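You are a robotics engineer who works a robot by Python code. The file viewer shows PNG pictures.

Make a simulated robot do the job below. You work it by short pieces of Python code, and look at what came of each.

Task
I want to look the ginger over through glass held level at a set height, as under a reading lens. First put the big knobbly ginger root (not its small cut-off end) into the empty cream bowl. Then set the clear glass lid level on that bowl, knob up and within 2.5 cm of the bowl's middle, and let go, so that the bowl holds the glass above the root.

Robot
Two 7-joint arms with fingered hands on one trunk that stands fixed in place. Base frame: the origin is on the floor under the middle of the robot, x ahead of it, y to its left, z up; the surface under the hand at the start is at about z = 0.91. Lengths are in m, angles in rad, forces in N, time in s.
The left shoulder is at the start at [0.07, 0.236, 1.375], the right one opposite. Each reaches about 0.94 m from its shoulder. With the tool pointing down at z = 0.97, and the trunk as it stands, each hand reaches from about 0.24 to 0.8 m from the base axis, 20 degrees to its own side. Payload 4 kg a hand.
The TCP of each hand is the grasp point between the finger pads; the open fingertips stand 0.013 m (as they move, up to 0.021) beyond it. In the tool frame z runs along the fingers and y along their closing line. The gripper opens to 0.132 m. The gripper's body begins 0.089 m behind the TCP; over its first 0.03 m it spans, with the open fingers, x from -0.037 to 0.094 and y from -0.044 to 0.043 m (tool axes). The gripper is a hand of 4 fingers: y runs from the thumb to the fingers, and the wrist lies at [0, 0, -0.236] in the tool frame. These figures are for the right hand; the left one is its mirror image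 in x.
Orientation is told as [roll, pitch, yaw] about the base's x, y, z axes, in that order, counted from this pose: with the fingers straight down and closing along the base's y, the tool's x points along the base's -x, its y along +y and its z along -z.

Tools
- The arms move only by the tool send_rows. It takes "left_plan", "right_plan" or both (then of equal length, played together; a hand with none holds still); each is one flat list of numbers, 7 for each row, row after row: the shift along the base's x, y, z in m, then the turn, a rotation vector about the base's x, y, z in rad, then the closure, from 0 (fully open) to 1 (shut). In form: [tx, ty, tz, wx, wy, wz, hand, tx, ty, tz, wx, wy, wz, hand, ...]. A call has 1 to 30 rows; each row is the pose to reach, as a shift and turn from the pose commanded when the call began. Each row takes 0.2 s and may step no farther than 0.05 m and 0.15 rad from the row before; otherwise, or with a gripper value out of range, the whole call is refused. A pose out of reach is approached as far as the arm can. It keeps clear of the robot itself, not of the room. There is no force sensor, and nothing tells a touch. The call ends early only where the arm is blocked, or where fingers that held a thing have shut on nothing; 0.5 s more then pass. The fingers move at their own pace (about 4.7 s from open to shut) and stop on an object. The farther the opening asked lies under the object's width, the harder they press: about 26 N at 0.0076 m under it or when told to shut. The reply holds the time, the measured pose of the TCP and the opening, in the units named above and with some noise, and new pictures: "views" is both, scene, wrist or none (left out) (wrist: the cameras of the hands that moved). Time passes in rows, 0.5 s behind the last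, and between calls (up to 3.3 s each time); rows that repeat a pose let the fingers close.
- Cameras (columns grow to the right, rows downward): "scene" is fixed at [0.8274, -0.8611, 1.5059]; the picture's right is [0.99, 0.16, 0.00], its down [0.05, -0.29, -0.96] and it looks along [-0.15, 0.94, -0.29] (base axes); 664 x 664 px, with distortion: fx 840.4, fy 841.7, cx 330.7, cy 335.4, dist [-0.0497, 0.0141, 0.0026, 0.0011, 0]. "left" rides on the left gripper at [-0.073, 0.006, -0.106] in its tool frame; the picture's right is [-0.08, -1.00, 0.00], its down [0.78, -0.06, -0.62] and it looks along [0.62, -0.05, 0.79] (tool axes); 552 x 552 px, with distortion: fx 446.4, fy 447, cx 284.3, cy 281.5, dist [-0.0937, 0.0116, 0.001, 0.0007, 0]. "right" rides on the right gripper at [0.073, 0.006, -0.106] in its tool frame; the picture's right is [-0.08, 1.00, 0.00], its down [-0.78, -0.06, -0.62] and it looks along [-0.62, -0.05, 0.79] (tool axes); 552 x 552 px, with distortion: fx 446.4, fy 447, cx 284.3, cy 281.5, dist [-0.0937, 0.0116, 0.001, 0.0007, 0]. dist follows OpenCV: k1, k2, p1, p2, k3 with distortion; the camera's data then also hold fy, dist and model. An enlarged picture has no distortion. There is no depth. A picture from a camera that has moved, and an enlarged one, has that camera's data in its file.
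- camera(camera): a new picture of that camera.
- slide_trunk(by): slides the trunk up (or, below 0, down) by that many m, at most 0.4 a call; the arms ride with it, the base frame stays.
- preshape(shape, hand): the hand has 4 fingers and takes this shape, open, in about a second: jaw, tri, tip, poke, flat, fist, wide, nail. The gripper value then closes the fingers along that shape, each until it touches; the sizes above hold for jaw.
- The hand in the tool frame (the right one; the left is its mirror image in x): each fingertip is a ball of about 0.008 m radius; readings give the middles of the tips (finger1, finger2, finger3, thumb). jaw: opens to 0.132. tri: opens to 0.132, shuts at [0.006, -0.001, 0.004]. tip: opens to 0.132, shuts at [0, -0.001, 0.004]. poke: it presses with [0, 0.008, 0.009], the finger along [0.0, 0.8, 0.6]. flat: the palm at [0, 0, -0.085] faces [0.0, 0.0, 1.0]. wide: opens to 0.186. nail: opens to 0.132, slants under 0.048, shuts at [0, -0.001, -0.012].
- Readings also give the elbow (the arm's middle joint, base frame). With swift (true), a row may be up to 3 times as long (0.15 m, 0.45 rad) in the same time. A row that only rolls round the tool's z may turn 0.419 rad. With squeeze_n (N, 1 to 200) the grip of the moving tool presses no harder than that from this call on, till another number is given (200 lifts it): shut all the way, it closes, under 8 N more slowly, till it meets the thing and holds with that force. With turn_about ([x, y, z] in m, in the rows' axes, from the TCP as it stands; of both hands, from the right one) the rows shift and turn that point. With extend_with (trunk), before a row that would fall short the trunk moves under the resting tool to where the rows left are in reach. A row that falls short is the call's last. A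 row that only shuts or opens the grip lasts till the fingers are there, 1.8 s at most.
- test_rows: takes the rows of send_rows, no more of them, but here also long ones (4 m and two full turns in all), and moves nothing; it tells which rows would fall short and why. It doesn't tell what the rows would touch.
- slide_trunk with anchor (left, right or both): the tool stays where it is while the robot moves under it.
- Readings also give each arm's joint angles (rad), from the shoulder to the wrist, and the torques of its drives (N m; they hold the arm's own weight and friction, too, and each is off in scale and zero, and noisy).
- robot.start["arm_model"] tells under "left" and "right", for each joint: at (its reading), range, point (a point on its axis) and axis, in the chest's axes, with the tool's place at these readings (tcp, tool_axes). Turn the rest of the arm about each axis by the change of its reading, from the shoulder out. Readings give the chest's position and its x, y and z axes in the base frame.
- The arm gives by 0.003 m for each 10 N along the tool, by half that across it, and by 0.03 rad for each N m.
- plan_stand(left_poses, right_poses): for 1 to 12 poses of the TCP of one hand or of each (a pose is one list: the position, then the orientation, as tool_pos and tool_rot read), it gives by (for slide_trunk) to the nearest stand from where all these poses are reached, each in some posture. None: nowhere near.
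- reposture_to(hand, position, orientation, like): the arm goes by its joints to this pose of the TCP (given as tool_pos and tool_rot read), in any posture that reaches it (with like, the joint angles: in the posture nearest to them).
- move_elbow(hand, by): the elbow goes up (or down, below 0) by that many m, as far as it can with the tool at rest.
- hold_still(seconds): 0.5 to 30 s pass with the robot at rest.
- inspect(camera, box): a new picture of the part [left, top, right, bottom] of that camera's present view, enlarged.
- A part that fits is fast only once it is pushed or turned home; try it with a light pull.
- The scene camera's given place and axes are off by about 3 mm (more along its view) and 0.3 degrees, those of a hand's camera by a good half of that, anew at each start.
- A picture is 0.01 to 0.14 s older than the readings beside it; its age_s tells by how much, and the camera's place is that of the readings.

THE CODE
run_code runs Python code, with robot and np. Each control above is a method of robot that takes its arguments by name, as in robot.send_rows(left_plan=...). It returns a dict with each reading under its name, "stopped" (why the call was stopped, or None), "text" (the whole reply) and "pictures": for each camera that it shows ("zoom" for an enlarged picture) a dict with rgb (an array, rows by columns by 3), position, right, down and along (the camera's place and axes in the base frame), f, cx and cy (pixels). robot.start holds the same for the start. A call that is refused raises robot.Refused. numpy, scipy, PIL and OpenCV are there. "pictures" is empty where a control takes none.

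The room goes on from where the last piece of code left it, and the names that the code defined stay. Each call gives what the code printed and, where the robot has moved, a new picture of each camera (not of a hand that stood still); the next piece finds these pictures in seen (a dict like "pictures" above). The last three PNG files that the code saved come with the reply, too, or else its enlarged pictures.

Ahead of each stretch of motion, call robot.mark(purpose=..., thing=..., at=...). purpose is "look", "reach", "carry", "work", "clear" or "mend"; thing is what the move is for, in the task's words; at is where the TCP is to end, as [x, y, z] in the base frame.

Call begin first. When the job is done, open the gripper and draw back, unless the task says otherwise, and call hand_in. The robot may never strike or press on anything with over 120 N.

Request:
begin()

```text
The code runs in /workdir/runs/start0.
clock: 0.0
left_tool_pos: [0.4296, 0.3055, 1.3565]
left_tool_rot: [-0.004, 0.001, 0.0]
left_gripper_width: 0.132
left_shape: jaw
left_fingertips: [[-0.0232, 0.074, 0.0048], [-0.0002, 0.0741, 0.0051], [0.0224, 0.075, 0.0046], [0.0006, -0.0767, 0.0039]]
left_joint angles: [-0.138, 2.555, 0.497, 1.962, -1.243, 0.955, -2.241]
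left_joint torques: [10.28, 7.1, 5.02, -6.76, -0.01, 0.01, 0.04]
left_elbow: [0.1381, 0.4168, 1.666]
right_tool_pos: [0.5124, -0.0125, 1.3249]
right_tool_rot: [-0.001, 0.002, -0.001]
right_gripper_width: 0.132
right_shape: jaw
right_fingertips: [[0.0236, 0.0735, 0.005], [0.0003, 0.0741, 0.0045], [-0.0231, 0.0736, 0.0048], [-0.0003, -0.0746, 0.0044]]
right_joint angles: [2.426, 0.093, -2.012, 1.473, -1.344, 0.876, 1.285]
right_joint torques: [12.17, 3.46, 4.16, -5.99, 0.08, 0.13, -0.16]
right_elbow: [0.311, -0.2388, 1.6291]
trunk travel left (down, up): [-0.854, 0.086]
chest position: [0.003, 0.0014, 1.3751]
chest axes: [[1.0, -0.0002, -0.003], [0.0002, 1.0, -0.0011], [0.003, 0.0011, 1.0]]
at 0 s; pictures: scene, right, left
```

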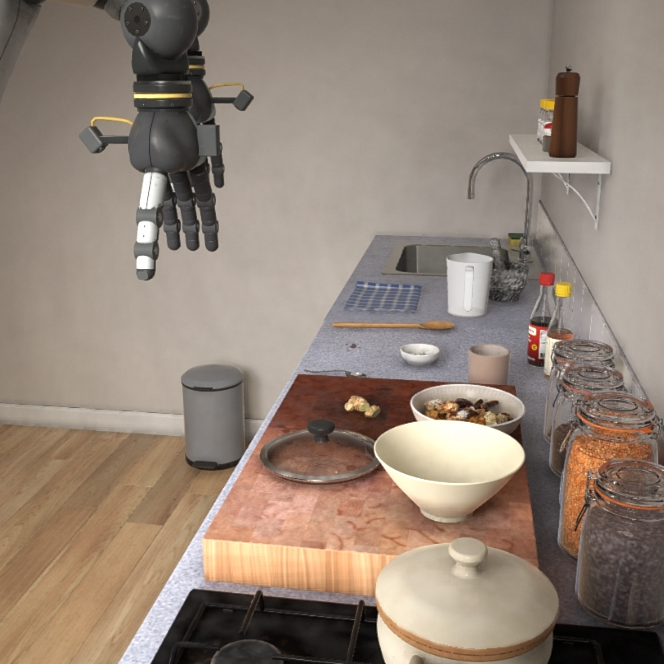

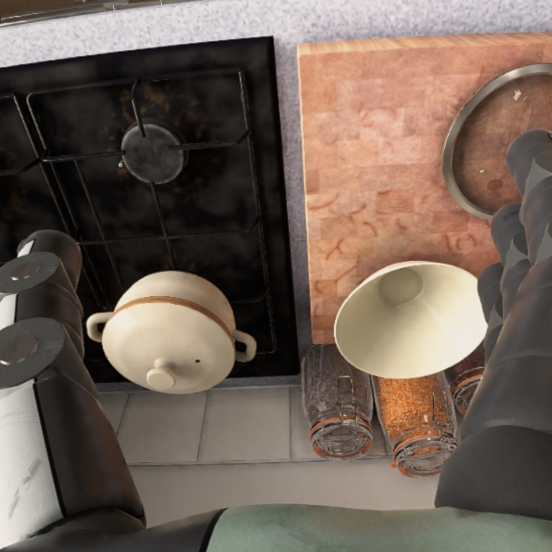

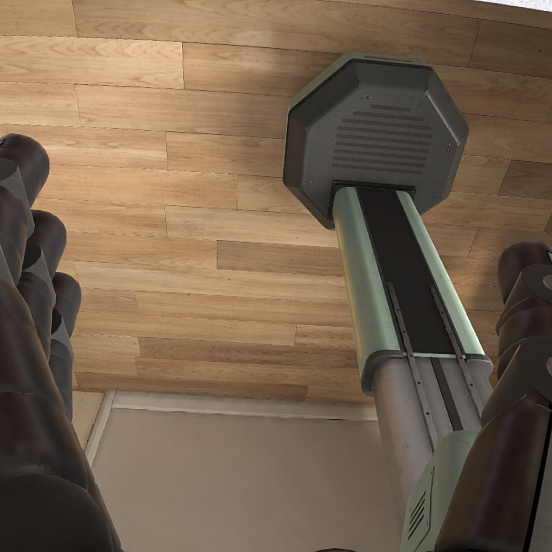

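```python
from PIL import Image
print(robot.start.keys())
for k,v in robot.start['pictures'].items():
    print(k,{a:b for a,b in v.items() if a!='rgb'})
print(robot.start['arm_model'])
z1=robot.inspect(camera='scene',box=[320,370,410,440])
print(z1['text'])
Image.fromarray(z1['pictures']['zoom']['rgb']).save('z1.png')
z2=robot.inspect(camera='scene',box=[250,385,400,515])
Image.fromarray(z2['pictures']['zoom']['rgb']).save('z2.png')
z3=robot.inspect(camera='scene',box=[360,370,540,550])
Image.fromarray(z3['pictures']['zoom']['rgb']).save('z3.png')
for z in (z1,z2,z3): print({a:(b if a!='rgb' else b.shape) for a,b in z['pictures']['zoom'].items()})
```

```text
dict_keys(['stopped', 'text', 'clock', 'left_tool_pos', 'left_tool_rot', 'left_gripper_width', 'left_shape', 'left_fingertips', 'left_joint angles', 'left_joint torques', 'left_elbow', 'right_tool_pos', 'right_tool_rot', 'right_gripper_width', 'right_shape', 'right_fingertips', 'right_joint angles', 'right_joint torques', 'right_elbow', 'trunk travel left (down, up)', 'chest position', 'chest axes', 'pictures', 'arm_model'])
scene {'position': array([ 0.8274, -0.8611,  1.5059]), 'right': array([0.9868, 0.162 , 0.    ]), 'down': array([ 0.0475, -0.2895, -0.956 ]), 'along': array([-0.1548,  0.9434, -0.2933]), 'f': 840.4, 'cx': 330.7, 'cy': 335.4, 'fy': 841.7, 'dist': array([-0.0497,  0.0141,  0.0026,  0.0011,  0.    ]), 'model': 'radial', 'age_s': 0.099}
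right {'position': array([ 0.4407, -0.0061,  1.4322]), 'right': array([ 0.0768,  0.9971, -0.0011]), 'down': array([ 0.7853, -0.0598,  0.6163]), 'along': array([ 0.6143, -0.0483, -0.7876]), 'f': 446.4, 'cx': 284.3, 'cy': 281.5, 'fy': 447.0, 'dist': array([-0.0937,  0.0116,  0.001 ,  0.0007,  0.    ]), 'model': 'radial', 'age_s': 0.092}
left {'position': array([0.5019, 0.3111, 1.4628]), 'right': array([ 7.580e-02, -9.971e-01,  7.000e-04]), 'down': array([-0.7852, -0.0592,  0.6164]), 'along': array([-0.6146, -0.0473, -0.7874]), 'f': 446.4, 'cx': 284.3, 'cy': 281.5, 'fy': 447.0, 'dist': array([-0.0937,  0.0116,  0.001 ,  0.0007,  0.    ]), 'model': 'radial', 'age_s': 0.11}
{'left': {'at': [-0.13718, 2.55603, 0.4969, 1.96227, -1.24215, 0.954, -2.241], 'range': [[-1.15192, 2.96706], [-0.40143, 2.56563], [-2.56563, 2.56563], [0.03491, 2.51327], [-1.46608, 1.46608], [-2.00713, 2.00713], [-3.00197, 3.00197]], 'point': [[0.0659, 0.1607, 0.0007], [0.0659, 0.234, 0.0007], [0.0775, 0.2915, 0.0869], [0.1331, 0.4132, 0.2923], [0.37, 0.2625, 0.2667], [0.4204, 0.3023, 0.2216], [0.4207, 0.3024, 0.1666]], 'axis': [[0.0, -1.0, -0.0011], [0.991, 0.0002, -0.1338], [-0.1115, -0.5518, -0.8265], [0.4074, 0.7332, -0.5445], [-0.449, -0.3584, -0.8185], [-0.6213, 0.7836, -0.0023], [-0.0053, -0.0013, 1.0]], 'slides': [False, False, False, False, False, False, False], 'tcp': [0.4216, 0.3026, -0.0147], 'tool_axes': [[-1.0, -0.0001, -0.0053], [-0.0001, 1.0, 0.0013], [0.0053, 0.0013, -1.0]]}, 'right': {'at': [2.42566, 0.09233, -2.01306, 1.47236, -1.34443, 0.87563, 1.28509], 'range': [[-1.15192, 2.96706], [-0.40143, 2.56563], [-2.56563, 2.56563], [0.03491, 2.51327], [-1.46608, 1.46608], [-2.00713, 2.00713], [-3.00197, 3.00197]], 'point': [[0.0659, -0.1638, 0.0003], [0.0659, -0.237, 0.0002], [0.1338, -0.2467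, 0.0787], [0.304, -0.2411, 0.255], [0.4466, 0.0016, 0.2397], [0.5047, -0.0153, 0.1897], [0.5049, -0.0153, 0.1347]], 'axis': [[0.0, -1.0, -0.0011], [0.7564, 0.0007, -0.6541], [0.6513, -0.0931, 0.7531], [-0.6578, 0.4255, 0.6215], [0.611, -0.1811, 0.7706], [0.2817, 0.9595, 0.0022], [0.0046, 0.0009, -1.0]], 'slides': [False, False, False, False, False, False, False], 'tcp': [0.5058, -0.0151, -0.0466], 'tool_axes': [[-1.0, -0.0001, -0.0046], [-0.0001, 1.0, 0.0009], [0.0046, 0.0009, -1.0]]}}
7.38 times; it has an f, cx and cy of its own
{'position': array([ 0.8274, -0.8611,  1.5059]), 'right': array([0.9868, 0.162 , 0.    ]), 'down': array([ 0.0475, -0.2895, -0.956 ]), 'along': array([-0.1548,  0.9434, -0.2933]), 'f': 6199.5, 'cx': 78.9, 'cy': -180.5, 'age_s': 0.099, 'rgb': (664, 664, 3)}
{'position': array([ 0.8274, -0.8611,  1.5059]), 'right': array([0.9868, 0.162 , 0.    ]), 'down': array([ 0.0475, -0.2895, -0.956 ]), 'along': array([-0.1548,  0.9434, -0.2933]), 'f': 3715.0, 'cx': 357.4, 'cy': -174.3, 'age_s': 0.099, 'rgb': (664, 664, 3)}
{'position': array([ 0.8274, -0.8611,  1.5059]), 'right': array([0.9868, 0.162 , 0.    ]), 'down': array([ 0.0475, -0.2895, -0.956 ]), 'along': array([-0.1548,  0.9434, -0.2933]), 'f': 3087.0, 'cx': -107.8, 'cy': -126.3, 'age_s': 0.099, 'rgb': (664, 664, 3)}
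at 0 s; pictures: z1.png, z2.png, z3.png
```

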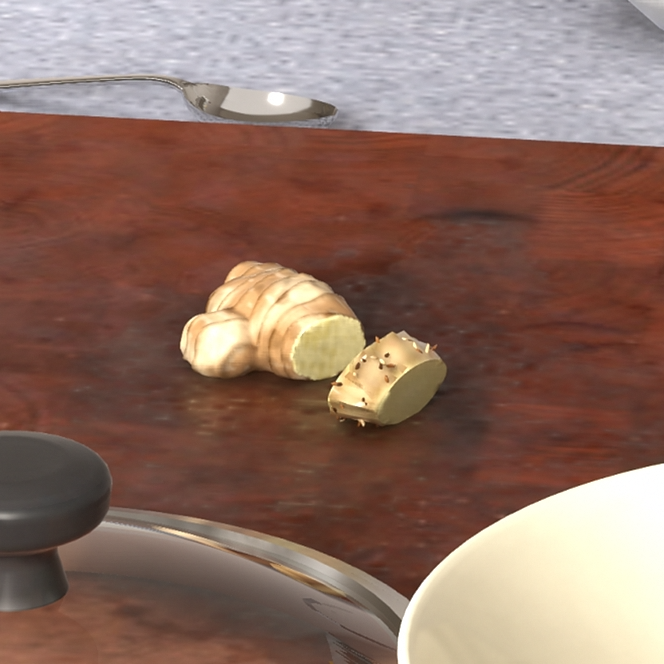

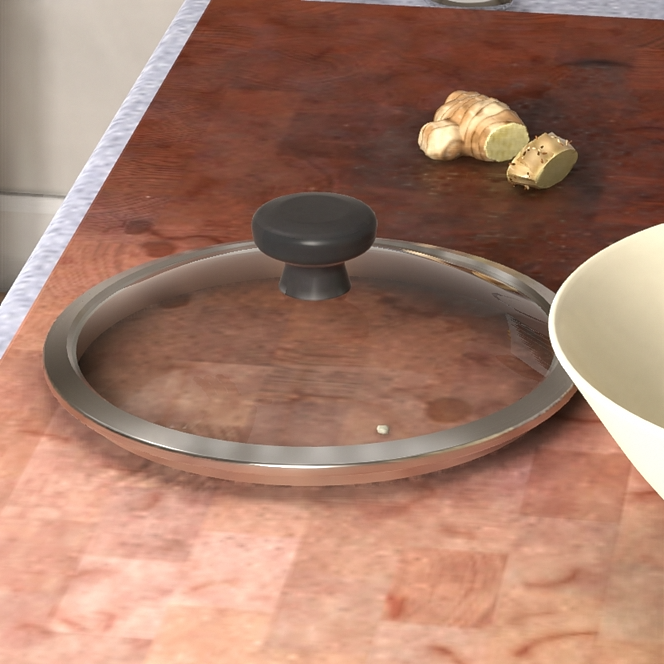

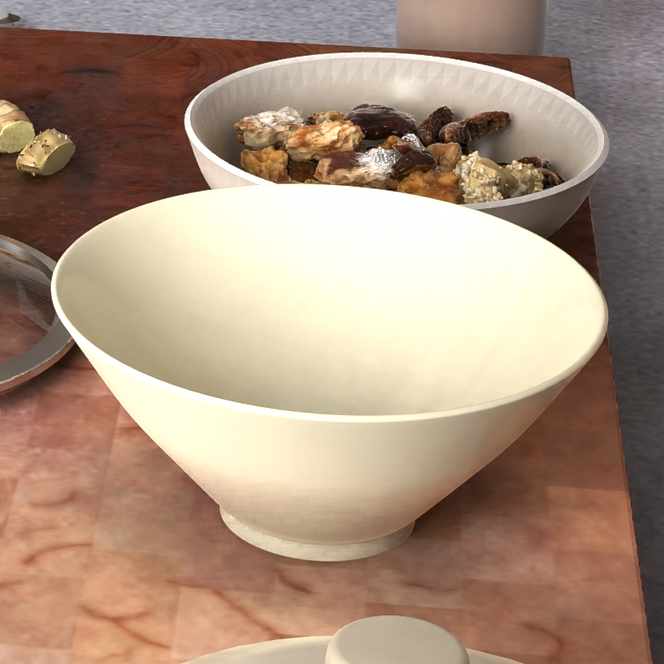

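```python
import cv2
from scipy.spatial.transform import Rotation as R
from scipy.optimize import least_squares
def ray(c,u,v):
    if 'dist' in c:
        K=np.array([[c['f'],0,c['cx']],[0,c['fy'],c['cy']],[0,0,1]])
        x,y=cv2.undistortPoints(np.array([[[u,v]]],float),K,np.array(c['dist'],float))[0,0]
    else:
        x=(u-c['cx'])/c['f']; y=(v-c['cy'])/c['f']
    d=c['along']+x*c['right']+y*c['down']
    return np.array(c['position']),d/np.linalg.norm(d)
def onz(c,u,v,z):
    o,d=ray(c,u,v); return o+d*(z-o[2])/d[2]
def proj(c,P):
    P=np.atleast_2d(P)-c['position']
    z=P@c['along'];x=P@c['right']/z;y=P@c['down']/z
    if 'dist' in c:
        k1,k2,p1,p2,k3=c['dist'];r2=x*x+y*y;k=1+k1*r2+k2*r2*r2
        x,y=x*k+2*p1*x*y+p2*(r2+2*x*x),y*k+p1*(r2+2*y*y)+2*p2*x*y
    return np.stack([c['f']*x+c['cx'],c.get('fy',c['f'])*y+c['cy']],1)
def tri(*obs):
    A=np.zeros((3,3));b=np.zeros(3);rs=[ray(*o) for o in obs]
    for o,d in rs:
        M=np.eye(3)-np.outer(d,d);A+=M;b+=M@o
    p=np.linalg.solve(A,b)
    return p,[float(np.linalg.norm(np.cross(p-o,d))) for o,d in rs]
def zoom(cam,box,name):
    z=robot.inspect(camera=cam,box=box)['pictures']['zoom']
    Image.fromarray(z['rgb']).save(name+'.png');return z
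np.set_printoptions(precision=4,suppress=True)
S0=robot.start['pictures']['scene'];R0=robot.start['pictures']['right']
Zg=z1['pictures']['zoom'];Zl=z2['pictures']['zoom'];Zb=z3['pictures']['zoom']
Rb=zoom('right',[320,230,500,410],'r1')
Rl=zoom('right',[382,50,552,220],'r2')
Sb=zoom('scene',[180,350,560,664],'s1')
```

```text
at 0 s; pictures: r1.png, r2.png, s1.png
```

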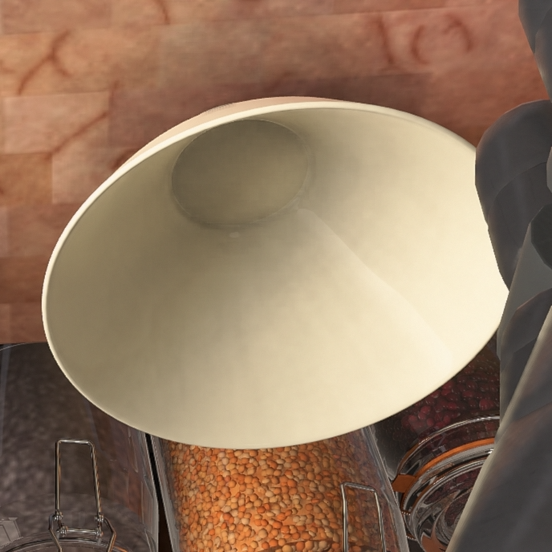

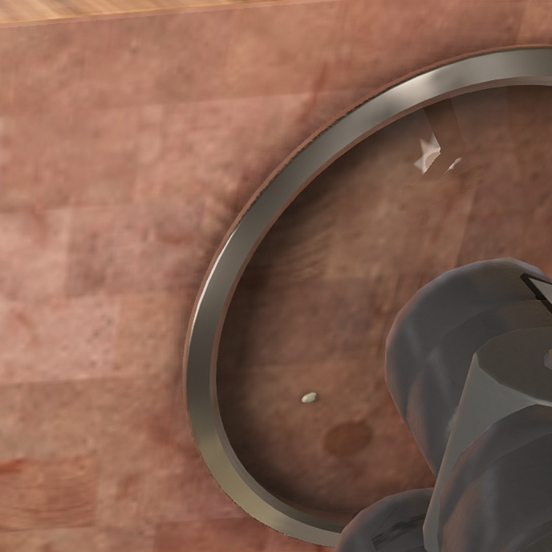

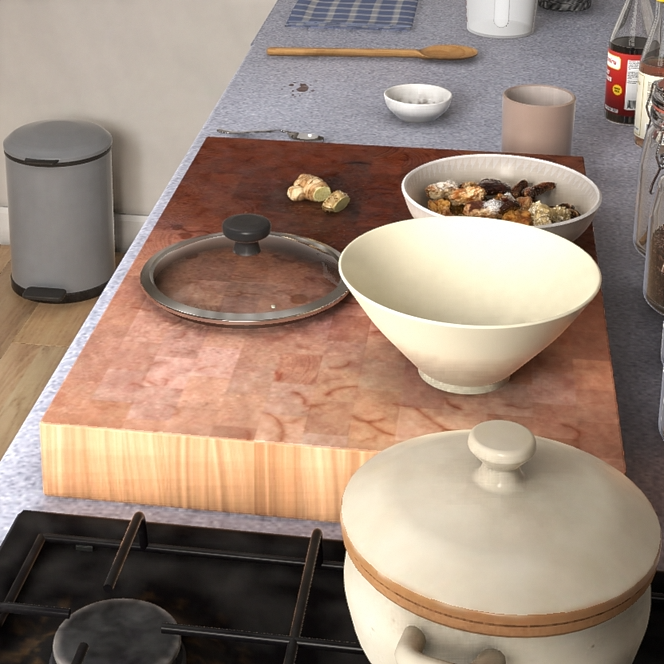

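```python
print('crumb',tri((Zl,383,429),(Rl,309,397)))
print('corner',tri((Sb,40,422),(R0,299,56)))
print('corner low',tri((Sb,44,494),(R0,298,44)))
def circ(c,r,n=720,tilt=(0,0)):
    t=np.linspace(0,2*np.pi,n,endpoint=False)
    P=np.stack([r*np.cos(t),r*np.sin(t),0*t],1)
    return R.from_rotvec([tilt[0],tilt[1],0]).apply(P)+np.array(c)
def fitc(obs,x0,tilt=False):
    def res(x):
        out=[]
        n=R.from_rotvec([x[4],x[5],0]).apply([0,0,1]) if tilt else np.array([0,0,1.])
        P=circ(x[:3],x[3],1440,x[4:6] if tilt else (0,0))
        for c,pts in obs:
            q=proj(c,P); sc=np.linalg.norm(x[:3]-c['position'])/c['f']
            for p in pts:
                i=np.argmin(np.linalg.norm(q-p,axis=1));t=q[(i+1)%len(q)]-q[i-1];t/=np.linalg.norm(t)
                d=np.array(p)-q[i]
                out.append((d[0]*t[1]-d[1]*t[0])*sc*1000)
        return np.array(out)
    s=least_squares(res,x0,diff_step=None,x_scale=0.01)
    return s.x,np.sqrt(np.mean(s.fun**2))
bs=[(51,285),(608,315),(330,183),(340,421),(200,190),(100,224),(450,201),(550,241),(150,380),(500,402),(580,363),(240,409)]
br=[(42,310),(250,449),(300,101),(400,112),(150,434),(350,432),(440,389),(100,195),(70,383),(475,145),(200,124)]
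print('bowl',fitc([(Zb,bs),(Rb,br)],[0.8,0.1,1.05,0.1]))
ls=[(43,355),(310,467),(150,440),(470,443),(560,393),(200,248),(450,247),(100,284),(520,273)]
lr=[(185,380),(540,46),(230,235),(300,150),(400,83),(215,482),(300,540)]
print('lid',fitc([(Zl,ls),(Rl,lr)],[0.63,0.2,0.97,0.09]))
```

```text
crumb (array([0.6603, 0.1982, 0.9751]), [0.001874377447926729, 0.0018743774479266242])
corner (array([0.528 , 0.0007, 0.9733]), [0.00020366541416841664, 0.00020366541416840057])
corner low (array([0.5275, 0.0014, 0.9149]), [0.0007536590286202243, 0.0007536590286200119])
bowl (array([0.8145, 0.1188, 1.0576, 0.0941]), np.float64(1.947089109181022))
lid (array([0.6316, 0.2347, 0.9872, 0.0884]), np.float64(0.9957388100825232))
at 0 s; pictures: none, as the robot has not moved
```

```python
xb,e=fitc([(Zb,bs),(Rb,br)],[0.8,0.1,1.05,0.1]); 
xbt,e2=fitc([(Zb,bs),(Rb,br)],[0.8,0.1,1.05,0.1,0,0],True);print(xbt,e2)
print(fitc([(Zb,bs)],[0.8,0.1,1.05,0.1]),fitc([(Rb,br)],[0.8,0.1,1.05,0.1]))
xl,e=fitc([(Zl,ls),(Rl,lr)],[0.63,0.2,0.97,0.09])
def over(c,Ps,name,cols=((255,0,0),(0,0,255),(0,200,0),(255,0,255))):
    im=c['rgb'].copy()
    for k,P in enumerate(Ps):
        for q in proj(c,P):
            if abs(q).max()<5000: cv2.circle(im,(int(round(q[0])),int(round(q[1]))),1,cols[k%len(cols)],-1)
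    Image.fromarray(im).save(name+'.png')
over(Zb,[circ(xb[:3],xb[3],120),circ(xbt[:3],xbt[3],120,xbt[4:])],'o1')
over(Rb,[circ(xb[:3],xb[3],120),circ(xbt[:3],xbt[3],120,xbt[4:])],'o2')
over(Zl,[circ(xl[:3],xl[3],120)],'o3')
```

```text
[0.8144 0.1188 1.0576 0.094  0.0046 0.0029] 1.9311749555207247
(array([ 0.8274, -0.8611,  1.5059, -0.    ]), np.float64(1.3269289252971408e-06)) (array([ 0.4407, -0.0061,  1.4322, -0.    ]), np.float64(3.319101136532813e-07))
at 0 s; pictures: o1.png, o2.png, o3.png
```

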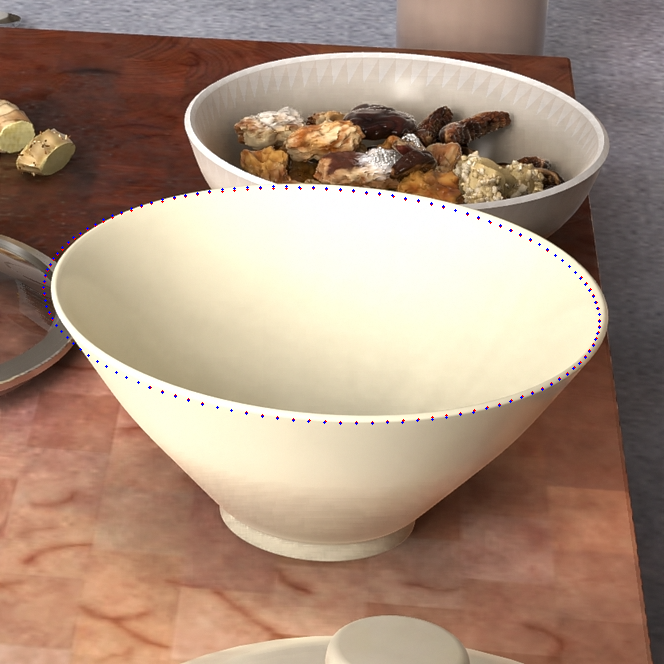

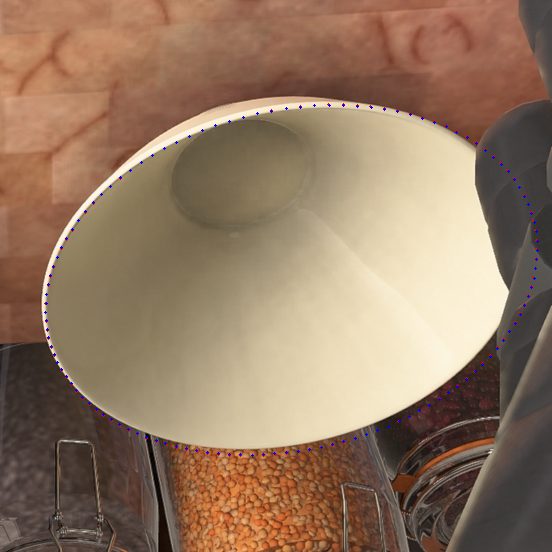

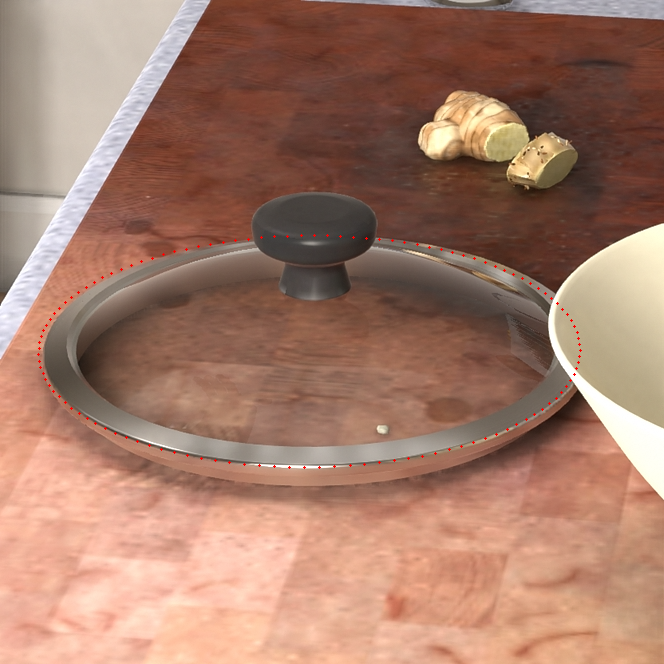

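```python
zb=0.973
for n,(u,v,h) in dict(cutface=(328,347,0.009),cutbot=(320,380,0.0),cutL=(293,355,0.008),cutR=(365,340,0.009),knob=(215,345,0.009),knobbot=(220,378,0.001),knobL=(181,345,.009),far=(255,263,0.018),mid=(280,310,0.014),small=(388,380,0.009),smallbot=(385,425,0),smallL=(329,400,0.006),smallR=(446,368,0.008),smalltop=(403,332,0.016)).items():
    print(n,onz(Zg,u,v,zb+h))
print('scale mm/px',np.linalg.norm(onz(Zg,300,350,zb)-Zg['position'])/Zg['f']*1000)
# lid knob
def ony(c,u,v,y):
    o,d=ray(c,u,v); return o+d*(y-o[1])/d[1]
for n,(u,v) in dict(top=(315,212),L=(252,228),Rr=(377,228),Lb=(254,240),neckL=(285,268),neckR=(344,268),baseL=(279,287),baseR=(350,287)).items(): print(n,ony(Zl,u,v,0.2347))
for n,(u,v) in dict(footL=(220,517),footR=(414,527)).items(): print(n,ony(Zb,u,v,0.119))
print(onz(Zb,318,561,zb))
Zg2=zoom('scene',[335,385,390,425],'g2')
Zk=zoom('scene',[295,410,345,455],'k2')
```

```text
cutface [0.672  0.4328 0.982 ]
cutbot [0.67   0.4349 0.973 ]
cutL [0.6645 0.4292 0.981 ]
cutR [0.6798 0.4384 0.982 ]
knob [0.6467 0.4299 0.982 ]
knobbot [0.6479 0.43   0.974 ]
knobL [0.6391 0.4286 0.982 ]
far [0.6518 0.459  0.991 ]
mid [0.66   0.4409 0.987 ]
small [0.6876 0.4155 0.982 ]
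smallbot [0.6876 0.4111 0.973 ]
smallL [0.6753 0.4091 0.979 ]
smallR [0.6994 0.4271 0.981 ]
smalltop [0.6896 0.4271 0.989 ]
scale mm/px 0.23013867759113782
top [0.6337 0.2347 1.0338]
L [0.6129 0.2347 1.0267]
Rr [0.654  0.2347 1.0296]
Lb [0.6135 0.2347 1.0225]
neckL [0.6237 0.2347 1.0134]
neckR [0.6432 0.2347 1.0148]
baseL [0.6217 0.2347 1.0065]
baseR [0.6452 0.2347 1.0082]
footL [0.7837 0.119  0.9697]
footR [0.8512 0.119  0.9718]
[0.8189 0.0878 0.973 ]
at 0 s; pictures: g2.png, k2.png
```

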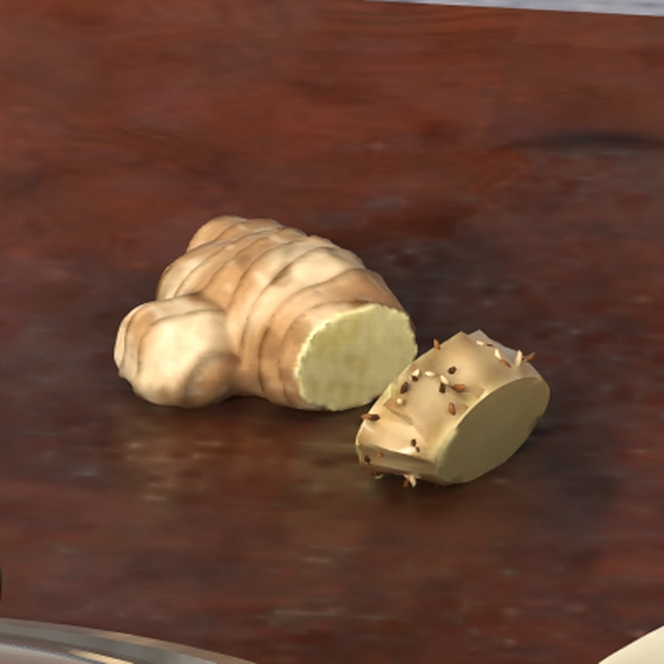

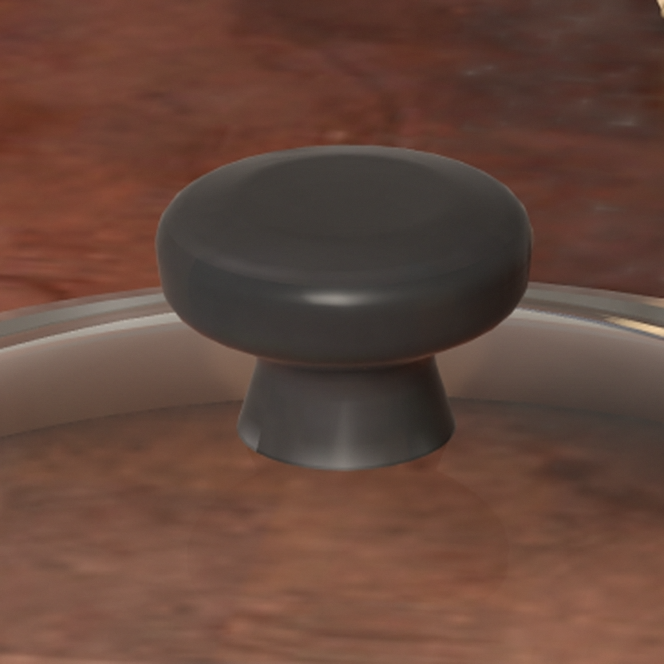

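```python
R_home=R.from_matrix(np.array([[-1,0,0],[0,1,0],[0,0,-1.]]))
def E(r,p,y): return R.from_euler('xyz',np.radians([r,p,y]))
cur={'p':np.array(robot.start['left_tool_pos']),'R':R.from_euler('xyz',[0,0,0])}
def rows_abs(poses,base=None):
    b=base or cur;out=[]
    for p,Rr,g in poses:
        out+=list(np.array(p)-b['p'])+list((Rr*b['R'].inv()).as_rotvec())+[g]
    return [float(x) for x in out]
for pit in (0,-10,-14,-17,-20,-25):
    for z in (1.005,1.095,1.15):
        r=robot.plan_stand(left_poses=[[0.815,0.119,z,0,np.radians(pit),np.radians(-9)]])
        print(pit,z,r['text'][:200])
r=robot.test_rows(left_plan=rows_abs([([0.655,0.445,1.1],E(0,0,-50),.5),([0.655,0.445,0.99],E(0,0,-50),.5),([0.655,0.44,1.12],E(0,0,-50),.5),([0.80,0.125,1.12],E(0,-22,-9),.5),([0.815,0.119,1.005],E(0,-22,-9),.5)]))
print(r['text'])
```

```text
0 1.005 by: None
0 1.095 by: None
0 1.15 by: None
-10 1.005 by: None
-10 1.095 by: None
-10 1.15 by: None
-14 1.005 by: None
-14 1.095 by: None
-14 1.15 by: None
-17 1.005 by: None
-17 1.095 by: None
-17 1.15 by: None
-20 1.005 by: None
-20 1.095 by: None
-20 1.15 by: 0.0
-25 1.005 by: -0.1
-25 1.095 by: 0.0
-25 1.15 by: 0.0
left hand would fall short: row 1, 2, 3, 4, 5 (row 1: joint 2, 7 at its end (1 is at the shoulder); short by 0.116 m and 0.262 rad; another posture of the arm reaches the last pose; with extend_with the robot looks for a place from which the rows are in reach)
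left fingertips at the last pose, as now bent (base frame): [[0.848, 0.187, 1.01], [0.827, 0.191, 1.001], [0.806, 0.194, 0.993], [0.803, 0.042, 1.002]]
at 0 s; pictures: scene
```

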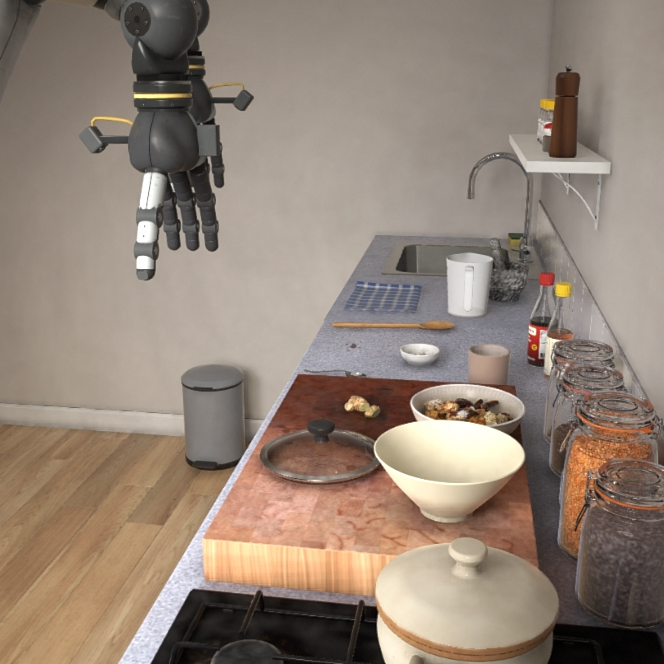

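```python
AM=robot.start['arm_model']
CP=np.array(robot.start['chest position']);CA=np.array(robot.start['chest axes']).T
def fk(q,side='left',dz=0,full=False):
    m=AM[side];Rm=np.eye(3);t=np.zeros(3);pts=[]
    for i in range(7):
        a=np.array(m['axis'][i]);a/=np.linalg.norm(a);p=np.array(m['point'][i])
        pts.append(Rm@p+t)
        Ri=cv2.Rodrigues(a*(q[i]-m['at'][i]))[0]
        t=Rm@(p-Ri@p)+t;Rm=Rm@Ri
    p=CA@(Rm@np.array(m['tcp'])+t)+CP+[0,0,dz]
    T=CA@Rm@np.array(m['tool_axes']).T
    if full: return p,T,[CA@x+CP+[0,0,dz] for x in pts]
    return p,T
def ik(p,Rr,q0,side='left',dz=0,w=0.002,margin=0.03):
    rg=np.array(AM[side]['range']);Tt=(Rr*R_home).as_matrix()
    def res(q):
        pp,T=fk(q,side,dz)
        return np.r_[(pp-p),0.3*cv2.Rodrigues(T@Tt.T)[0].ravel(),w*(q-q0)]
    s=least_squares(res,np.clip(q0,rg[:,0]+margin+1e-3,rg[:,1]-margin-1e-3),bounds=(rg[:,0]+margin,rg[:,1]-margin))
    return s.x,np.linalg.norm(s.fun[:3]),np.linalg.norm(s.fun[3:6])/0.3
qL=np.array(robot.start['left_joint angles']);qR=np.array(robot.start['right_joint angles'])
print(fk(qL),fk(qR,'right'))
def follow(q,poses,side='left',dz=0,n=10,verbose=True):
    p0,T=fk(q,side,dz);R0_=R.from_matrix(T)*R_home.inv()
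    for p,Rr in poses:
        p=np.array(p);rv=(Rr*R0_.inv()).as_rotvec()
        for s in np.linspace(0,1,n+1)[1:]:
            q,e1,e2=ik(p0+(p-p0)*s,R.from_rotvec(rv*s)*R0_,q,side,dz)
        if verbose: print(p,np.round(q,2),round(e1,4),round(e2,3),'elbow',fk(q,side,dz,True)[2][3])
        p0,R0_=p,Rr
    return q
for yaw in (-50,0,40,90,127):
    print(yaw)
    follow(qL,[([0.655,0.445,1.1],E(0,0,yaw)),([0.655,0.445,0.99],E(0,0,yaw))])
rng=np.random.default_rng(0);rg=np.array(AM['left']['range'])
for yaw in (-50,127):
  print('yaw',yaw)
  for i in range(12):
    q,e1,e2=ik(np.array([0.655,0.445,0.99]),E(0,0,yaw),rng.uniform(rg[:,0],rg[:,1]),w=0.0005)
    if e1<0.002 and e2<0.01: print(np.round(q,2),fk(q,'left',0,True)[2][3])
```

```text
(array([0.4244, 0.3039, 1.3585]), array([[-1.    , -0.0008,  0.0006],
       [-0.0008,  1.    , -0.0012],
       [-0.0006, -0.0012, -1.    ]])) (array([ 0.5084, -0.0136,  1.3273]), array([[-1.    , -0.0011,  0.0015],
       [-0.0011,  1.    ,  0.0009],
       [-0.0015,  0.0009, -1.    ]]))
-50
[0.655 0.445 1.1  ] [-0.88  2.54  0.13  1.41 -0.4   0.65 -2.97] 0.0292 0.254 elbow [0.31   0.4297 1.5358]
[0.655 0.445 0.99 ] [-1.12  2.54  0.16  1.31 -0.29  0.57 -2.97] 0.0285 0.226 elbow [0.3422 0.429  1.4726]
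0
[0.655 0.445 1.1  ] [-1.12  2.54  0.6   1.07 -1.07  0.64 -2.69] 0.009 0.031 elbow [0.3465 0.4186 1.4804]
[0.655 0.445 0.99 ] [-1.12  2.54  0.31  1.29 -0.58  0.55 -2.36] 0.0344 0.086 elbow [0.3441 0.4253 1.4747]
40
[0.655 0.445 1.1  ] [-1.12  2.54  0.6   1.07 -1.07  0.64 -1.99] 0.0089 0.031 elbow [0.3465 0.4186 1.4804]
[0.655 0.445 0.99 ] [-1.12  2.54  0.31  1.29 -0.58  0.55 -1.67] 0.0343 0.086 elbow [0.3441 0.4253 1.4747]
90
[0.655 0.445 1.1  ] [-1.12  2.54  0.6   1.07 -1.07  0.64 -1.12] 0.0089 0.031 elbow [0.3465 0.4186 1.4804]
[0.655 0.445 0.99 ] [-1.12  2.54  0.31  1.29 -0.58  0.55 -0.79] 0.0343 0.086 elbow [0.3441 0.4253 1.4747]
127
[0.655 0.445 1.1  ] [-1.12  2.54  0.6   1.07 -1.07  0.64 -0.47] 0.0089 0.031 elbow [0.3465 0.4186 1.4804]
[0.655 0.445 0.99 ] [-1.12  2.54  0.31  1.29 -0.58  0.55 -0.15] 0.0343 0.086 elbow [0.3441 0.4253 1.4747]
yaw -50
[ 1.78  0.16  2.54  0.95  0.77  0.7  -2.18] [0.4069 0.3098 1.4198]
[ 1.78  0.16  2.54  0.95  0.77  0.7  -2.18] [0.4069 0.3098 1.4198]
[ 1.09  0.22  0.01  0.48  1.43 -1.66 -0.93] [0.3847 0.3098 1.247 ]
[ 1.46  0.54 -1.63  0.47 -1.44  0.06  2.2 ] [0.3805 0.3884 1.3401]
yaw 127
[1.78 0.16 2.54 0.95 0.77 0.7  0.91] [0.4069 0.3098 1.42  ]
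[ 0.82  0.29  0.    0.97  0.71 -1.87  2.89] [0.3332 0.3336 1.1699]
[ 0.77  0.23  0.32  1.06 -0.22 -1.86 -2.67] [0.3247 0.3245 1.1555]
[ 1.06  0.39  0.31  0.48 -1.43 -1.66 -1.56] [0.3602 0.3779 1.2467]
[ 0.8   0.28  0.04  0.99  0.61 -1.87  2.97] [0.3301 0.333  1.1657]
at 0 s; pictures: none, as the robot has not moved
```

```python
def lean(deg,az,yaw):
    # fingers lean toward azimuth az by deg; hand yawed by yaw first
    a=np.radians(az);ax=np.array([np.sin(a),-np.cos(a),0])
    return R.from_rotvec(ax*np.radians(deg))*E(0,0,yaw)
for dz in (0,-0.1,0.08):
  for t in (14,17,20,23,26):
    sols=[]
    for i in range(10):
        q,e1,e2=ik(np.array([0.815,0.119,1.092]),lean(t,-9,-9),rng.uniform(rg[:,0],rg[:,1]),dz=dz,w=0.0002,margin=0.01)
        sols.append((round(e1+0.3*e2,4),np.round(q,2)))
    sols.sort(key=lambda s:s[0]);print(dz,t,sols[:3])
for pit in (-20,-21,-22,-23,-24):
    for z in (1.015,1.09):
        r=robot.plan_stand(left_poses=[[0.815,0.119,z,0,np.radians(pit),np.radians(-9)]])
        print(pit,z,r['text'][:200])
```

```text
0 14 [(np.float64(0.0), array([ 1.34, -0.09, -0.1 ,  0.31, -0.46, -1.38,  2.  ])), (np.float64(0.0), array([ 1.24, -0.14, -0.05,  0.49, -0.09, -1.49,  1.65])), (np.float64(0.0), array([ 1.27, -0.11, -0.06,  0.44, -0.28, -1.46,  1.83]))]
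0 17 [(np.float64(0.0), array([ 1.19, -0.2 , -0.05,  0.58,  0.42, -1.47,  1.18])), (np.float64(0.0), array([ 1.23, -0.22, -0.01,  0.5 ,  0.58, -1.42,  1.03])), (np.float64(0.0), array([ 1.43, -0.05, -0.28,  0.17, -0.78, -1.18,  2.33]))]
0 20 [(np.float64(0.0), array([ 1.71, -0.07, -2.41,  0.46, -0.88,  0.62, -2.44])), (np.float64(0.0), array([ 1.63, -0.14, -2.37,  0.24, -0.98,  0.65, -2.59])), (np.float64(0.0), array([ 1.37, -0.01, -0.38,  0.32, -0.96, -1.12,  2.55]))]
0 23 [(np.float64(0.0), array([ 1.22,  0.01, -0.26,  0.58, -0.95, -1.25,  2.52])), (np.float64(0.0), array([ 1.59, -0.19,  1.81,  0.14,  1.15,  0.17, -0.18])), (np.float64(0.0), array([ 1.28,  0.03, -0.38,  0.51, -1.03, -1.14,  2.64]))]
0 26 [(np.float64(0.0), array([ 1.03, -0.23, -0.05,  0.86,  0.64, -1.41,  0.96])), (np.float64(0.0), array([ 1.81,  0.07, -2.37,  0.83, -0.73,  0.37, -2.28])), (np.float64(0.0), array([ 0.97, -0.15, -0.09,  0.95,  0.16, -1.48,  1.42]))]
-0.1 14 [(np.float64(0.0), array([ 1.54, -0.09, -0.04,  0.19, -0.52, -1.48,  2.04])), (np.float64(0.0), array([ 1.56, -0.09, -0.04,  0.16, -0.52, -1.46,  2.04])), (np.float64(0.0), array([ 1.43, -0.19, -0.05,  0.41,  0.37, -1.6 ,  1.24]))]
-0.1 17 [(np.float64(0.0), array([ 1.35, -0.19, -0.09,  0.56,  0.52, -1.62,  1.11])), (np.float64(0.0), array([ 1.53, -0.06, -0.09,  0.23, -0.8 , -1.41,  2.3 ])), (np.float64(0.0), array([ 1.62, -0.07, -0.17,  0.05, -0.77, -1.3 ,  2.28]))]
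-0.1 20 [(np.float64(0.0), array([ 1.37, -0.07, -0.01,  0.52, -0.85, -1.54,  2.33])), (np.float64(0.0), array([ 1.32, -0.21, -0.1 ,  0.61,  0.73, -1.59,  0.92])), (np.float64(0.0), array([ 1.8 , -0.15, -2.52,  0.3 , -1.  ,  0.86, -2.51]))]
-0.1 23 [(np.float64(0.0), array([ 1.28, -0.23, -0.1 ,  0.67,  0.87, -1.56,  0.79])), (np.float64(0.0), array([ 1.17, -0.15, -0.09,  0.89,  0.15, -1.66,  1.45])), (np.float64(0.0), array([ 1.2 , -0.12,  0.02,  0.83, -0.5 , -1.64,  1.99]))]
-0.1 26 [(np.float64(0.0), array([ 1.15, -0.17, -0.14,  0.91,  0.56, -1.62,  1.09])), (np.float64(0.0), array([ 2.03,  0.03, -2.55,  0.89, -0.64,  0.59, -2.12])), (np.float64(0.0), array([ 1.79, -0.37,  1.81,  0.52,  1.23,  0.09, -0.35]))]
0.08 14 [(np.float64(0.0021), array([ 1.29, -0.15, -0.04,  0.18,  0.  , -1.22,  1.57])), (np.float64(0.0021), array([ 1.29, -0.15, -0.04,  0.18, -0.  , -1.22,  1.57])), (np.float64(0.0021), array([ 1.29, -0.15, -0.04,  0.18,  0.  , -1.22,  1.57]))]
0.08 17 [(np.float64(0.0), array([ 1.14, -0.1 , -0.11,  0.46, -0.24, -1.3 ,  1.8 ])), (np.float64(0.0), array([ 1.12, -0.12, -0.08,  0.5 , -0.09, -1.32,  1.66])), (np.float64(0.0), array([ 1.11, -0.15, -0.06,  0.5 ,  0.04, -1.32,  1.52]))]
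0.08 20 [(np.float64(0.0), array([ 1.53, -0.13, -2.51,  0.29, -0.75,  0.65, -2.39])), (np.float64(0.0), array([ 1.57, -0.1 , -2.56,  0.41, -0.68,  0.63, -2.29])), (np.float64(0.0), array([ 1.51, -0.14, -2.51,  0.25, -0.76,  0.66, -2.4 ]))]
0.08 23 [(np.float64(0.0), array([ 1.46, -0.15,  2.09,  0.12,  0.95,  0.39, -0.39])), (np.float64(0.0), array([ 1.33,  0.01, -0.79,  0.26, -0.95, -0.71,  2.73])), (np.float64(0.0), array([ 1.06, -0.01, -0.24,  0.64, -0.6 , -1.21,  2.2 ]))]
0.08 26 [(np.float64(0.0), array([ 1.07,  0.05, -0.39,  0.67, -0.78, -1.09,  2.45])), (np.float64(0.0), array([ 1.69, -0.33,  2.53,  0.76,  0.58,  0.36, -0.95])), (np.float64(0.0), array([ 1.5 ,  0.08, -1.84,  0.55, -0.94,  0.03, -2.75]))]
-20 1.015 by: None
-20 1.09 by: None
-21 1.015 by: -0.1
-21 1.09 by: 0.0
-22 1.015 by: -0.1
-22 1.09 by: 0.0
-23 1.015 by: -0.1
-23 1.09 by: 0.0
-24 1.015 by: -0.1
-24 1.09 by: 0.0
at 0 s; pictures: scene
```

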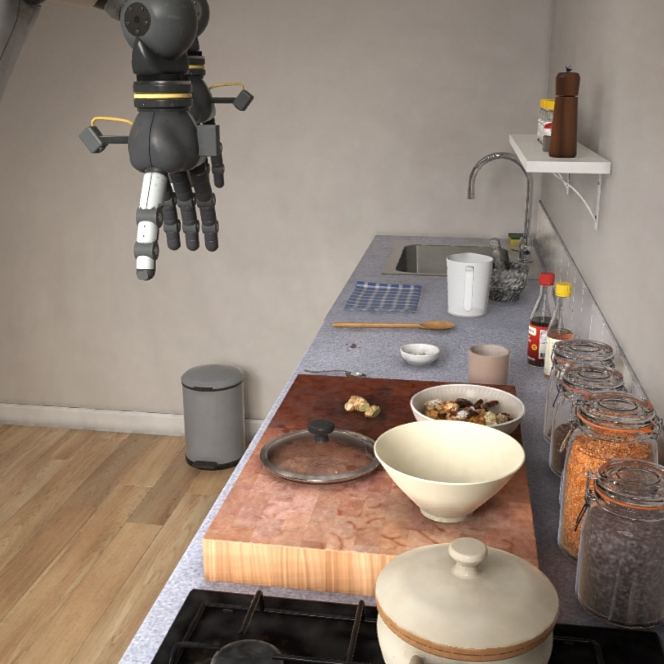

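```python
h=zoom('scene',[70,90,270,290],'h1')
```

```text
at 0 s; pictures: h1.png
```

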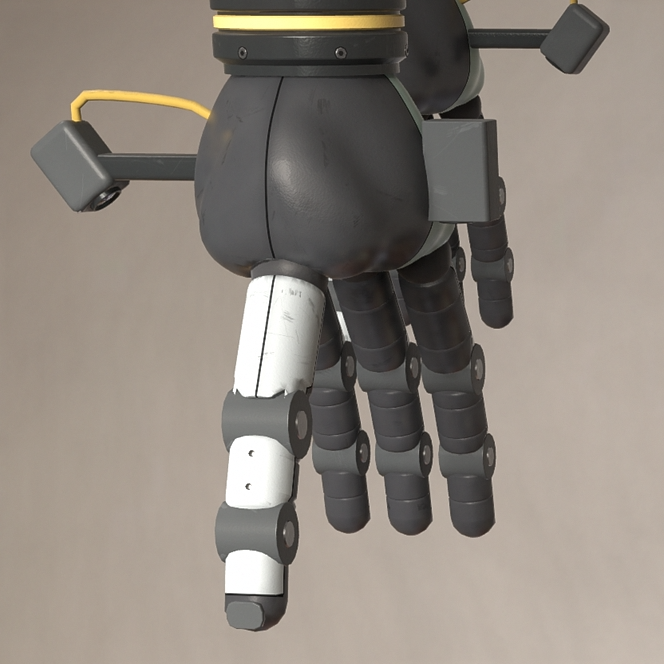

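```python
hov=np.array([0.655,0.445,1.12])
qh,e1,e2=ik(hov,E(0,0,-50),np.array([0.9,0.3,0.1,1.1,0,-1.8,0.5]));print(qh,e1,e2)
follow(qh,[([0.655,0.445,0.99],E(0,0,-50)),([0.655,0.44,1.12],E(0,0,-50)),([0.80,0.125,1.12],E(0,-22,-9)),([0.815,0.119,1.01],E(0,-22,-9)),([0.80,0.125,1.12],E(0,-22,-9)),([0.633,0.235,1.12],E(0,-20,-9)),([0.633,0.235,1.03],E(0,-20,-9)),([0.633,0.235,1.14],E(0,-20,-9)),([0.815,0.119,1.14],E(0,-20,-9)),([0.815,0.119,1.09],E(0,-20,-9))])
p0=fk(qL)[0]
for seed in ([0.9,0.3,0.1,1.1,0,-1.8,0.5],[0.9,0.6,0.1,1.1,-0.8,-1.6,1.0],[0.9,0.2,0.0,1.0,0.8,-1.8,-0.3]):
  qq,e1,e2=ik(hov,E(0,0,-50),np.array(seed));print(qq,e1,e2)
  for s in np.linspace(0,1,11):
    p,T=fk(qL+(qq-qL)*s);print(round(s,1),p,T[:,2])
```

```text
[ 0.9888  0.2905  0.1862  0.9824 -0.0001 -1.9771  0.355 ] 0.03779142770672442 0.021233199325352864
[0.655 0.445 0.99 ] [ 0.76  0.24  0.25  1.07 -0.01 -1.86  0.36] 0.0 0.0 elbow [0.323  0.3261 1.1542]
[0.655 0.44  1.12 ] [ 0.99  0.28  0.18  0.99  0.   -1.98  0.36] 0.0392 0.023 elbow [0.3628 0.3379 1.2177]
[0.8   0.125 1.12 ] [ 1.02 -0.14 -0.11  0.97  0.27 -1.61  1.33] 0.0 0.0 elbow [0.3775 0.1818 1.2216]
[0.815 0.119 1.01 ] [ 0.99 -0.17 -0.05  0.71  0.22 -1.31  1.35] 0.0 0.0 elbow [0.3719 0.1749 1.2134]
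[0.8   0.125 1.12 ] [ 1.02 -0.15 -0.12  0.96  0.31 -1.61  1.3 ] 0.0 0.0 elbow [0.3778 0.1807 1.2226]
[0.633 0.235 1.12 ] [ 0.55 -0.04  0.06  1.81  0.   -1.98  1.37] 0.0125 0.042 elbow [0.2776 0.2228 1.0961]
[0.633 0.235 1.03 ] [ 0.43 -0.05  0.07  1.75 -0.   -1.84  1.36] 0.0 0.0 elbow [0.2421 0.2207 1.0729]
[0.633 0.235 1.14 ] [ 0.57 -0.04  0.06  1.82  0.   -1.98  1.38] 0.0204 0.068 elbow [0.2832 0.2229 1.1004]
[0.815 0.119 1.14 ] [ 1.14 -0.14 -0.07  0.8   0.04 -1.6   1.54] 0.0 0.0 elbow [0.394  0.1835 1.2598]
[0.815 0.119 1.09 ] [ 1.08 -0.14 -0.07  0.78  0.03 -1.51  1.54] 0.0 0.0 elbow [0.3865 0.1846 1.2402]
[ 0.9888  0.2905  0.1862  0.9824 -0.0001 -1.9771  0.355 ] 0.03779142770672442 0.021233199325352864
0.0 [0.4244 0.3039 1.3585] [ 0.0006 -0.0012 -1.    ]
0.1 [0.5144 0.3551 1.4178] [ 0.4323 -0.1109 -0.8949]
0.2 [0.5792 0.4331 1.4956] [ 0.7754 -0.1219 -0.6197]
0.3 [0.6088 0.5405 1.5623] [ 0.9575  0.0046 -0.2884]
0.4 [0.6085 0.664  1.5859] [ 0.969   0.2437 -0.042 ]
0.5 [0.596  0.7763 1.5478] [0.8587 0.5122 0.0182]
0.6 [0.5918 0.8452 1.4523] [ 0.6992  0.704  -0.1247]
0.7 [0.6076 0.846  1.326 ] [ 0.543   0.7368 -0.4029]
0.8 [0.6402 0.7709 1.2062] [ 0.398   0.5894 -0.703 ]
0.9 [0.6732 0.6319 1.126 ] [ 0.2351  0.3126 -0.9204]
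1.0 [0.6868 0.4564 1.1031] [ 0.02    0.0072 -0.9998]
[ 0.9888  0.2901  0.1881  0.9824 -0.0048 -1.9771  0.3587] 0.03779186019860267 0.02123102575470885
0.0 [0.4244 0.3039 1.3585] [ 0.0006 -0.0012 -1.    ]
0.1 [0.5144 0.3551 1.4178] [ 0.4322 -0.1108 -0.895 ]
0.2 [0.5791 0.4331 1.4955] [ 0.7751 -0.1216 -0.62  ]
0.3 [0.6087 0.5406 1.5622] [ 0.9573  0.0049 -0.2891]
0.4 [0.6083 0.6641 1.5857] [ 0.9689  0.2437 -0.0431]
0.5 [0.5959 0.7762 1.5475] [0.8589 0.5119 0.017 ]
0.6 [0.5918 0.845  1.4521] [ 0.6997  0.7033 -0.1259]
0.7 [0.6077 0.8458 1.3258] [ 0.5437  0.7357 -0.4038]
0.8 [0.6402 0.7707 1.2061] [ 0.3988  0.5884 -0.7034]
0.9 [0.6733 0.6318 1.126 ] [ 0.2355  0.3119 -0.9205]
1.0 [0.6868 0.4564 1.1031] [ 0.02    0.0072 -0.9998]
[ 0.9887  0.291   0.1838  0.9823  0.0058 -1.9771  0.3504] 0.03779247658438917 0.02122048332897702
0.0 [0.4244 0.3039 1.3585] [ 0.0006 -0.0012 -1.    ]
0.1 [0.5145 0.355  1.4178] [ 0.4324 -0.1111 -0.8948]
0.2 [0.5794 0.433  1.4956] [ 0.7756 -0.1223 -0.6193]
0.3 [0.6091 0.5405 1.5624] [ 0.9578  0.0043 -0.2875]
0.4 [0.6087 0.664  1.5862] [ 0.969   0.2437 -0.0406]
0.5 [0.5961 0.7764 1.5481] [0.8584 0.5127 0.0198]
0.6 [0.5918 0.8454 1.4527] [ 0.6985  0.705  -0.1232]
0.7 [0.6076 0.8462 1.3263] [ 0.542   0.738  -0.4019]
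0.8 [0.6401 0.7711 1.2064] [ 0.3971  0.5907 -0.7024]
0.9 [0.6732 0.6321 1.126 ] [ 0.2345  0.3134 -0.9202]
1.0 [0.6868 0.4564 1.1031] [ 0.02    0.0072 -0.9998]
at 0 s; pictures: none, as the robot has not moved
```

```python
def dev(q0,q1):
    P=np.array([fk(q0+(q1-q0)*s)[0] for s in np.linspace(0,1,21)])
    a,b=P[0],P[-1];d=(b-a);t=np.clip((P-a)@d/(d@d),0,1)
    return np.linalg.norm(P-a-t[:,None]*d,axis=1).max(),P[:,2].min(),np.linalg.norm(np.diff(P,axis=0),axis=1).sum()
for hv,ln in (([0.655,0.445,1.12],0),([0.62,0.445,1.12],20),([0.58,0.47,1.18],0)):
 for yaw in (-50,127):
  out=[]
  for i in range(40):
    q,e1,e2=ik(np.array(hv),lean(ln,20,yaw),rng.uniform(rg[:,0],rg[:,1]),w=0.0003)
    if e1<0.001 and e2<0.005: out.append((dev(qL,q),q))
  out.sort(key=lambda o:o[0][0]);print(hv,ln,yaw);last=None
  for d,q in out:
    if last is None or np.abs(q-last).max()>0.3: print('  ',np.round(d,2),np.round(q,2),fk(q,full=True)[2][3])
    last=q
```

```text
[0.655, 0.445, 1.12] 0 -50
   [0.21 1.02 0.8 ] [ 1.88  0.56 -2.26  0.78 -1.39  0.55  2.45] [0.3672 0.4003 1.45  ]
   [0.85 1.01 2.89] [ 1.93  0.11  2.29  0.92  1.15  0.74 -1.93] [0.3967 0.2967 1.4782]
[0.655, 0.445, 1.12] 0 127
   [0.2  1.01 0.8 ] [ 1.91  0.56 -2.35  0.82 -1.33  0.61 -0.7 ] [0.3653 0.3999 1.4579]
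   [0.84 0.99 2.87] [2.05 0.15 2.54 1.07 0.78 0.88 0.87] [0.3835 0.3046 1.5096]
   [0.85 1.02 2.9 ] [1.9  0.1  2.22 0.88 1.24 0.68 1.23] [0.3997 0.2961 1.4685]
[0.62, 0.445, 1.12] 20 -50
   [0.04 1.12 0.35] [-0.84  2.29  0.53  1.64 -0.91  0.12  2.97] [0.2655 0.4869 1.5158]
   [0.19 1.08 0.64] [ 2.04  1.01 -2.14  1.6  -1.18 -0.03  2.83] [0.2613 0.5154 1.4546]
   [0.21 1.1  0.62] [ 1.64  1.06 -1.53  1.54 -1.43 -0.23  2.72] [0.2644 0.524  1.3894]
   [0.74 1.11 2.43] [ 1.61 -0.33  1.49  1.54  1.43 -0.23 -2.06] [0.4073 0.1517 1.3909]
   [0.79 1.06 2.64] [ 1.99 -0.26  2.05  1.63  0.99  0.08 -2.26] [0.3881 0.1725 1.5016]
[0.62, 0.445, 1.12] 20 127
   [0.02 1.12 0.34] [-0.71  2.53  0.14  1.69 -0.54  0.25 -0.02] [0.28   0.4302 1.5733]
   [0.19 1.08 0.67] [ 2.17  0.96 -2.35  1.62 -1.08  0.03 -0.31] [0.2621 0.5064 1.4802]
   [0.78 1.08 2.6 ] [ 1.9  -0.3   1.91  1.61  1.11  0.01  0.89] [0.3953 0.1615 1.4743]
   [0.81 1.04 2.71] [ 2.14 -0.17  2.28  1.67  0.77  0.18  0.71] [0.3726 0.1999 1.5436]
[0.58, 0.47, 1.18] 0 -50
   [0.05 1.18 0.31] [-0.88  2.38  0.63  1.27 -1.32  0.58  2.62] [0.2884 0.4622 1.5239]
   [0.16 1.09 0.69] [ 2.24  0.78 -2.47  1.26 -1.35  0.55  2.6 ] [0.2889 0.4649 1.5192]
   [0.81 1.03 2.66] [ 2.35  0.14  2.54  1.45  0.54  0.88 -2.55] [0.3309 0.3002 1.5966]
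   [0.81 1.1  2.65] [ 1.98 -0.04  1.9   1.23  1.43  0.49 -2.03] [0.392  0.2498 1.5064]
[0.58, 0.47, 1.18] 0 127
   [0.03 1.18 0.3 ] [-0.75  2.51  0.3   1.36 -1.    0.75 -0.39] [0.2855 0.4342 1.563 ]
   [0.17 1.09 0.68] [ 2.24  0.78 -2.45  1.26 -1.36  0.55 -0.59] [0.289  0.4658 1.5176]
   [0.81 1.03 2.66] [2.35 0.13 2.53 1.45 0.54 0.87 0.55] [0.3311 0.2998 1.5964]
   [0.81 1.1  2.65] [ 1.99 -0.04  1.9   1.24  1.42  0.49  1.06] [0.3917 0.2498 1.507 ]
at 0 s; pictures: none, as the robot has not moved
```

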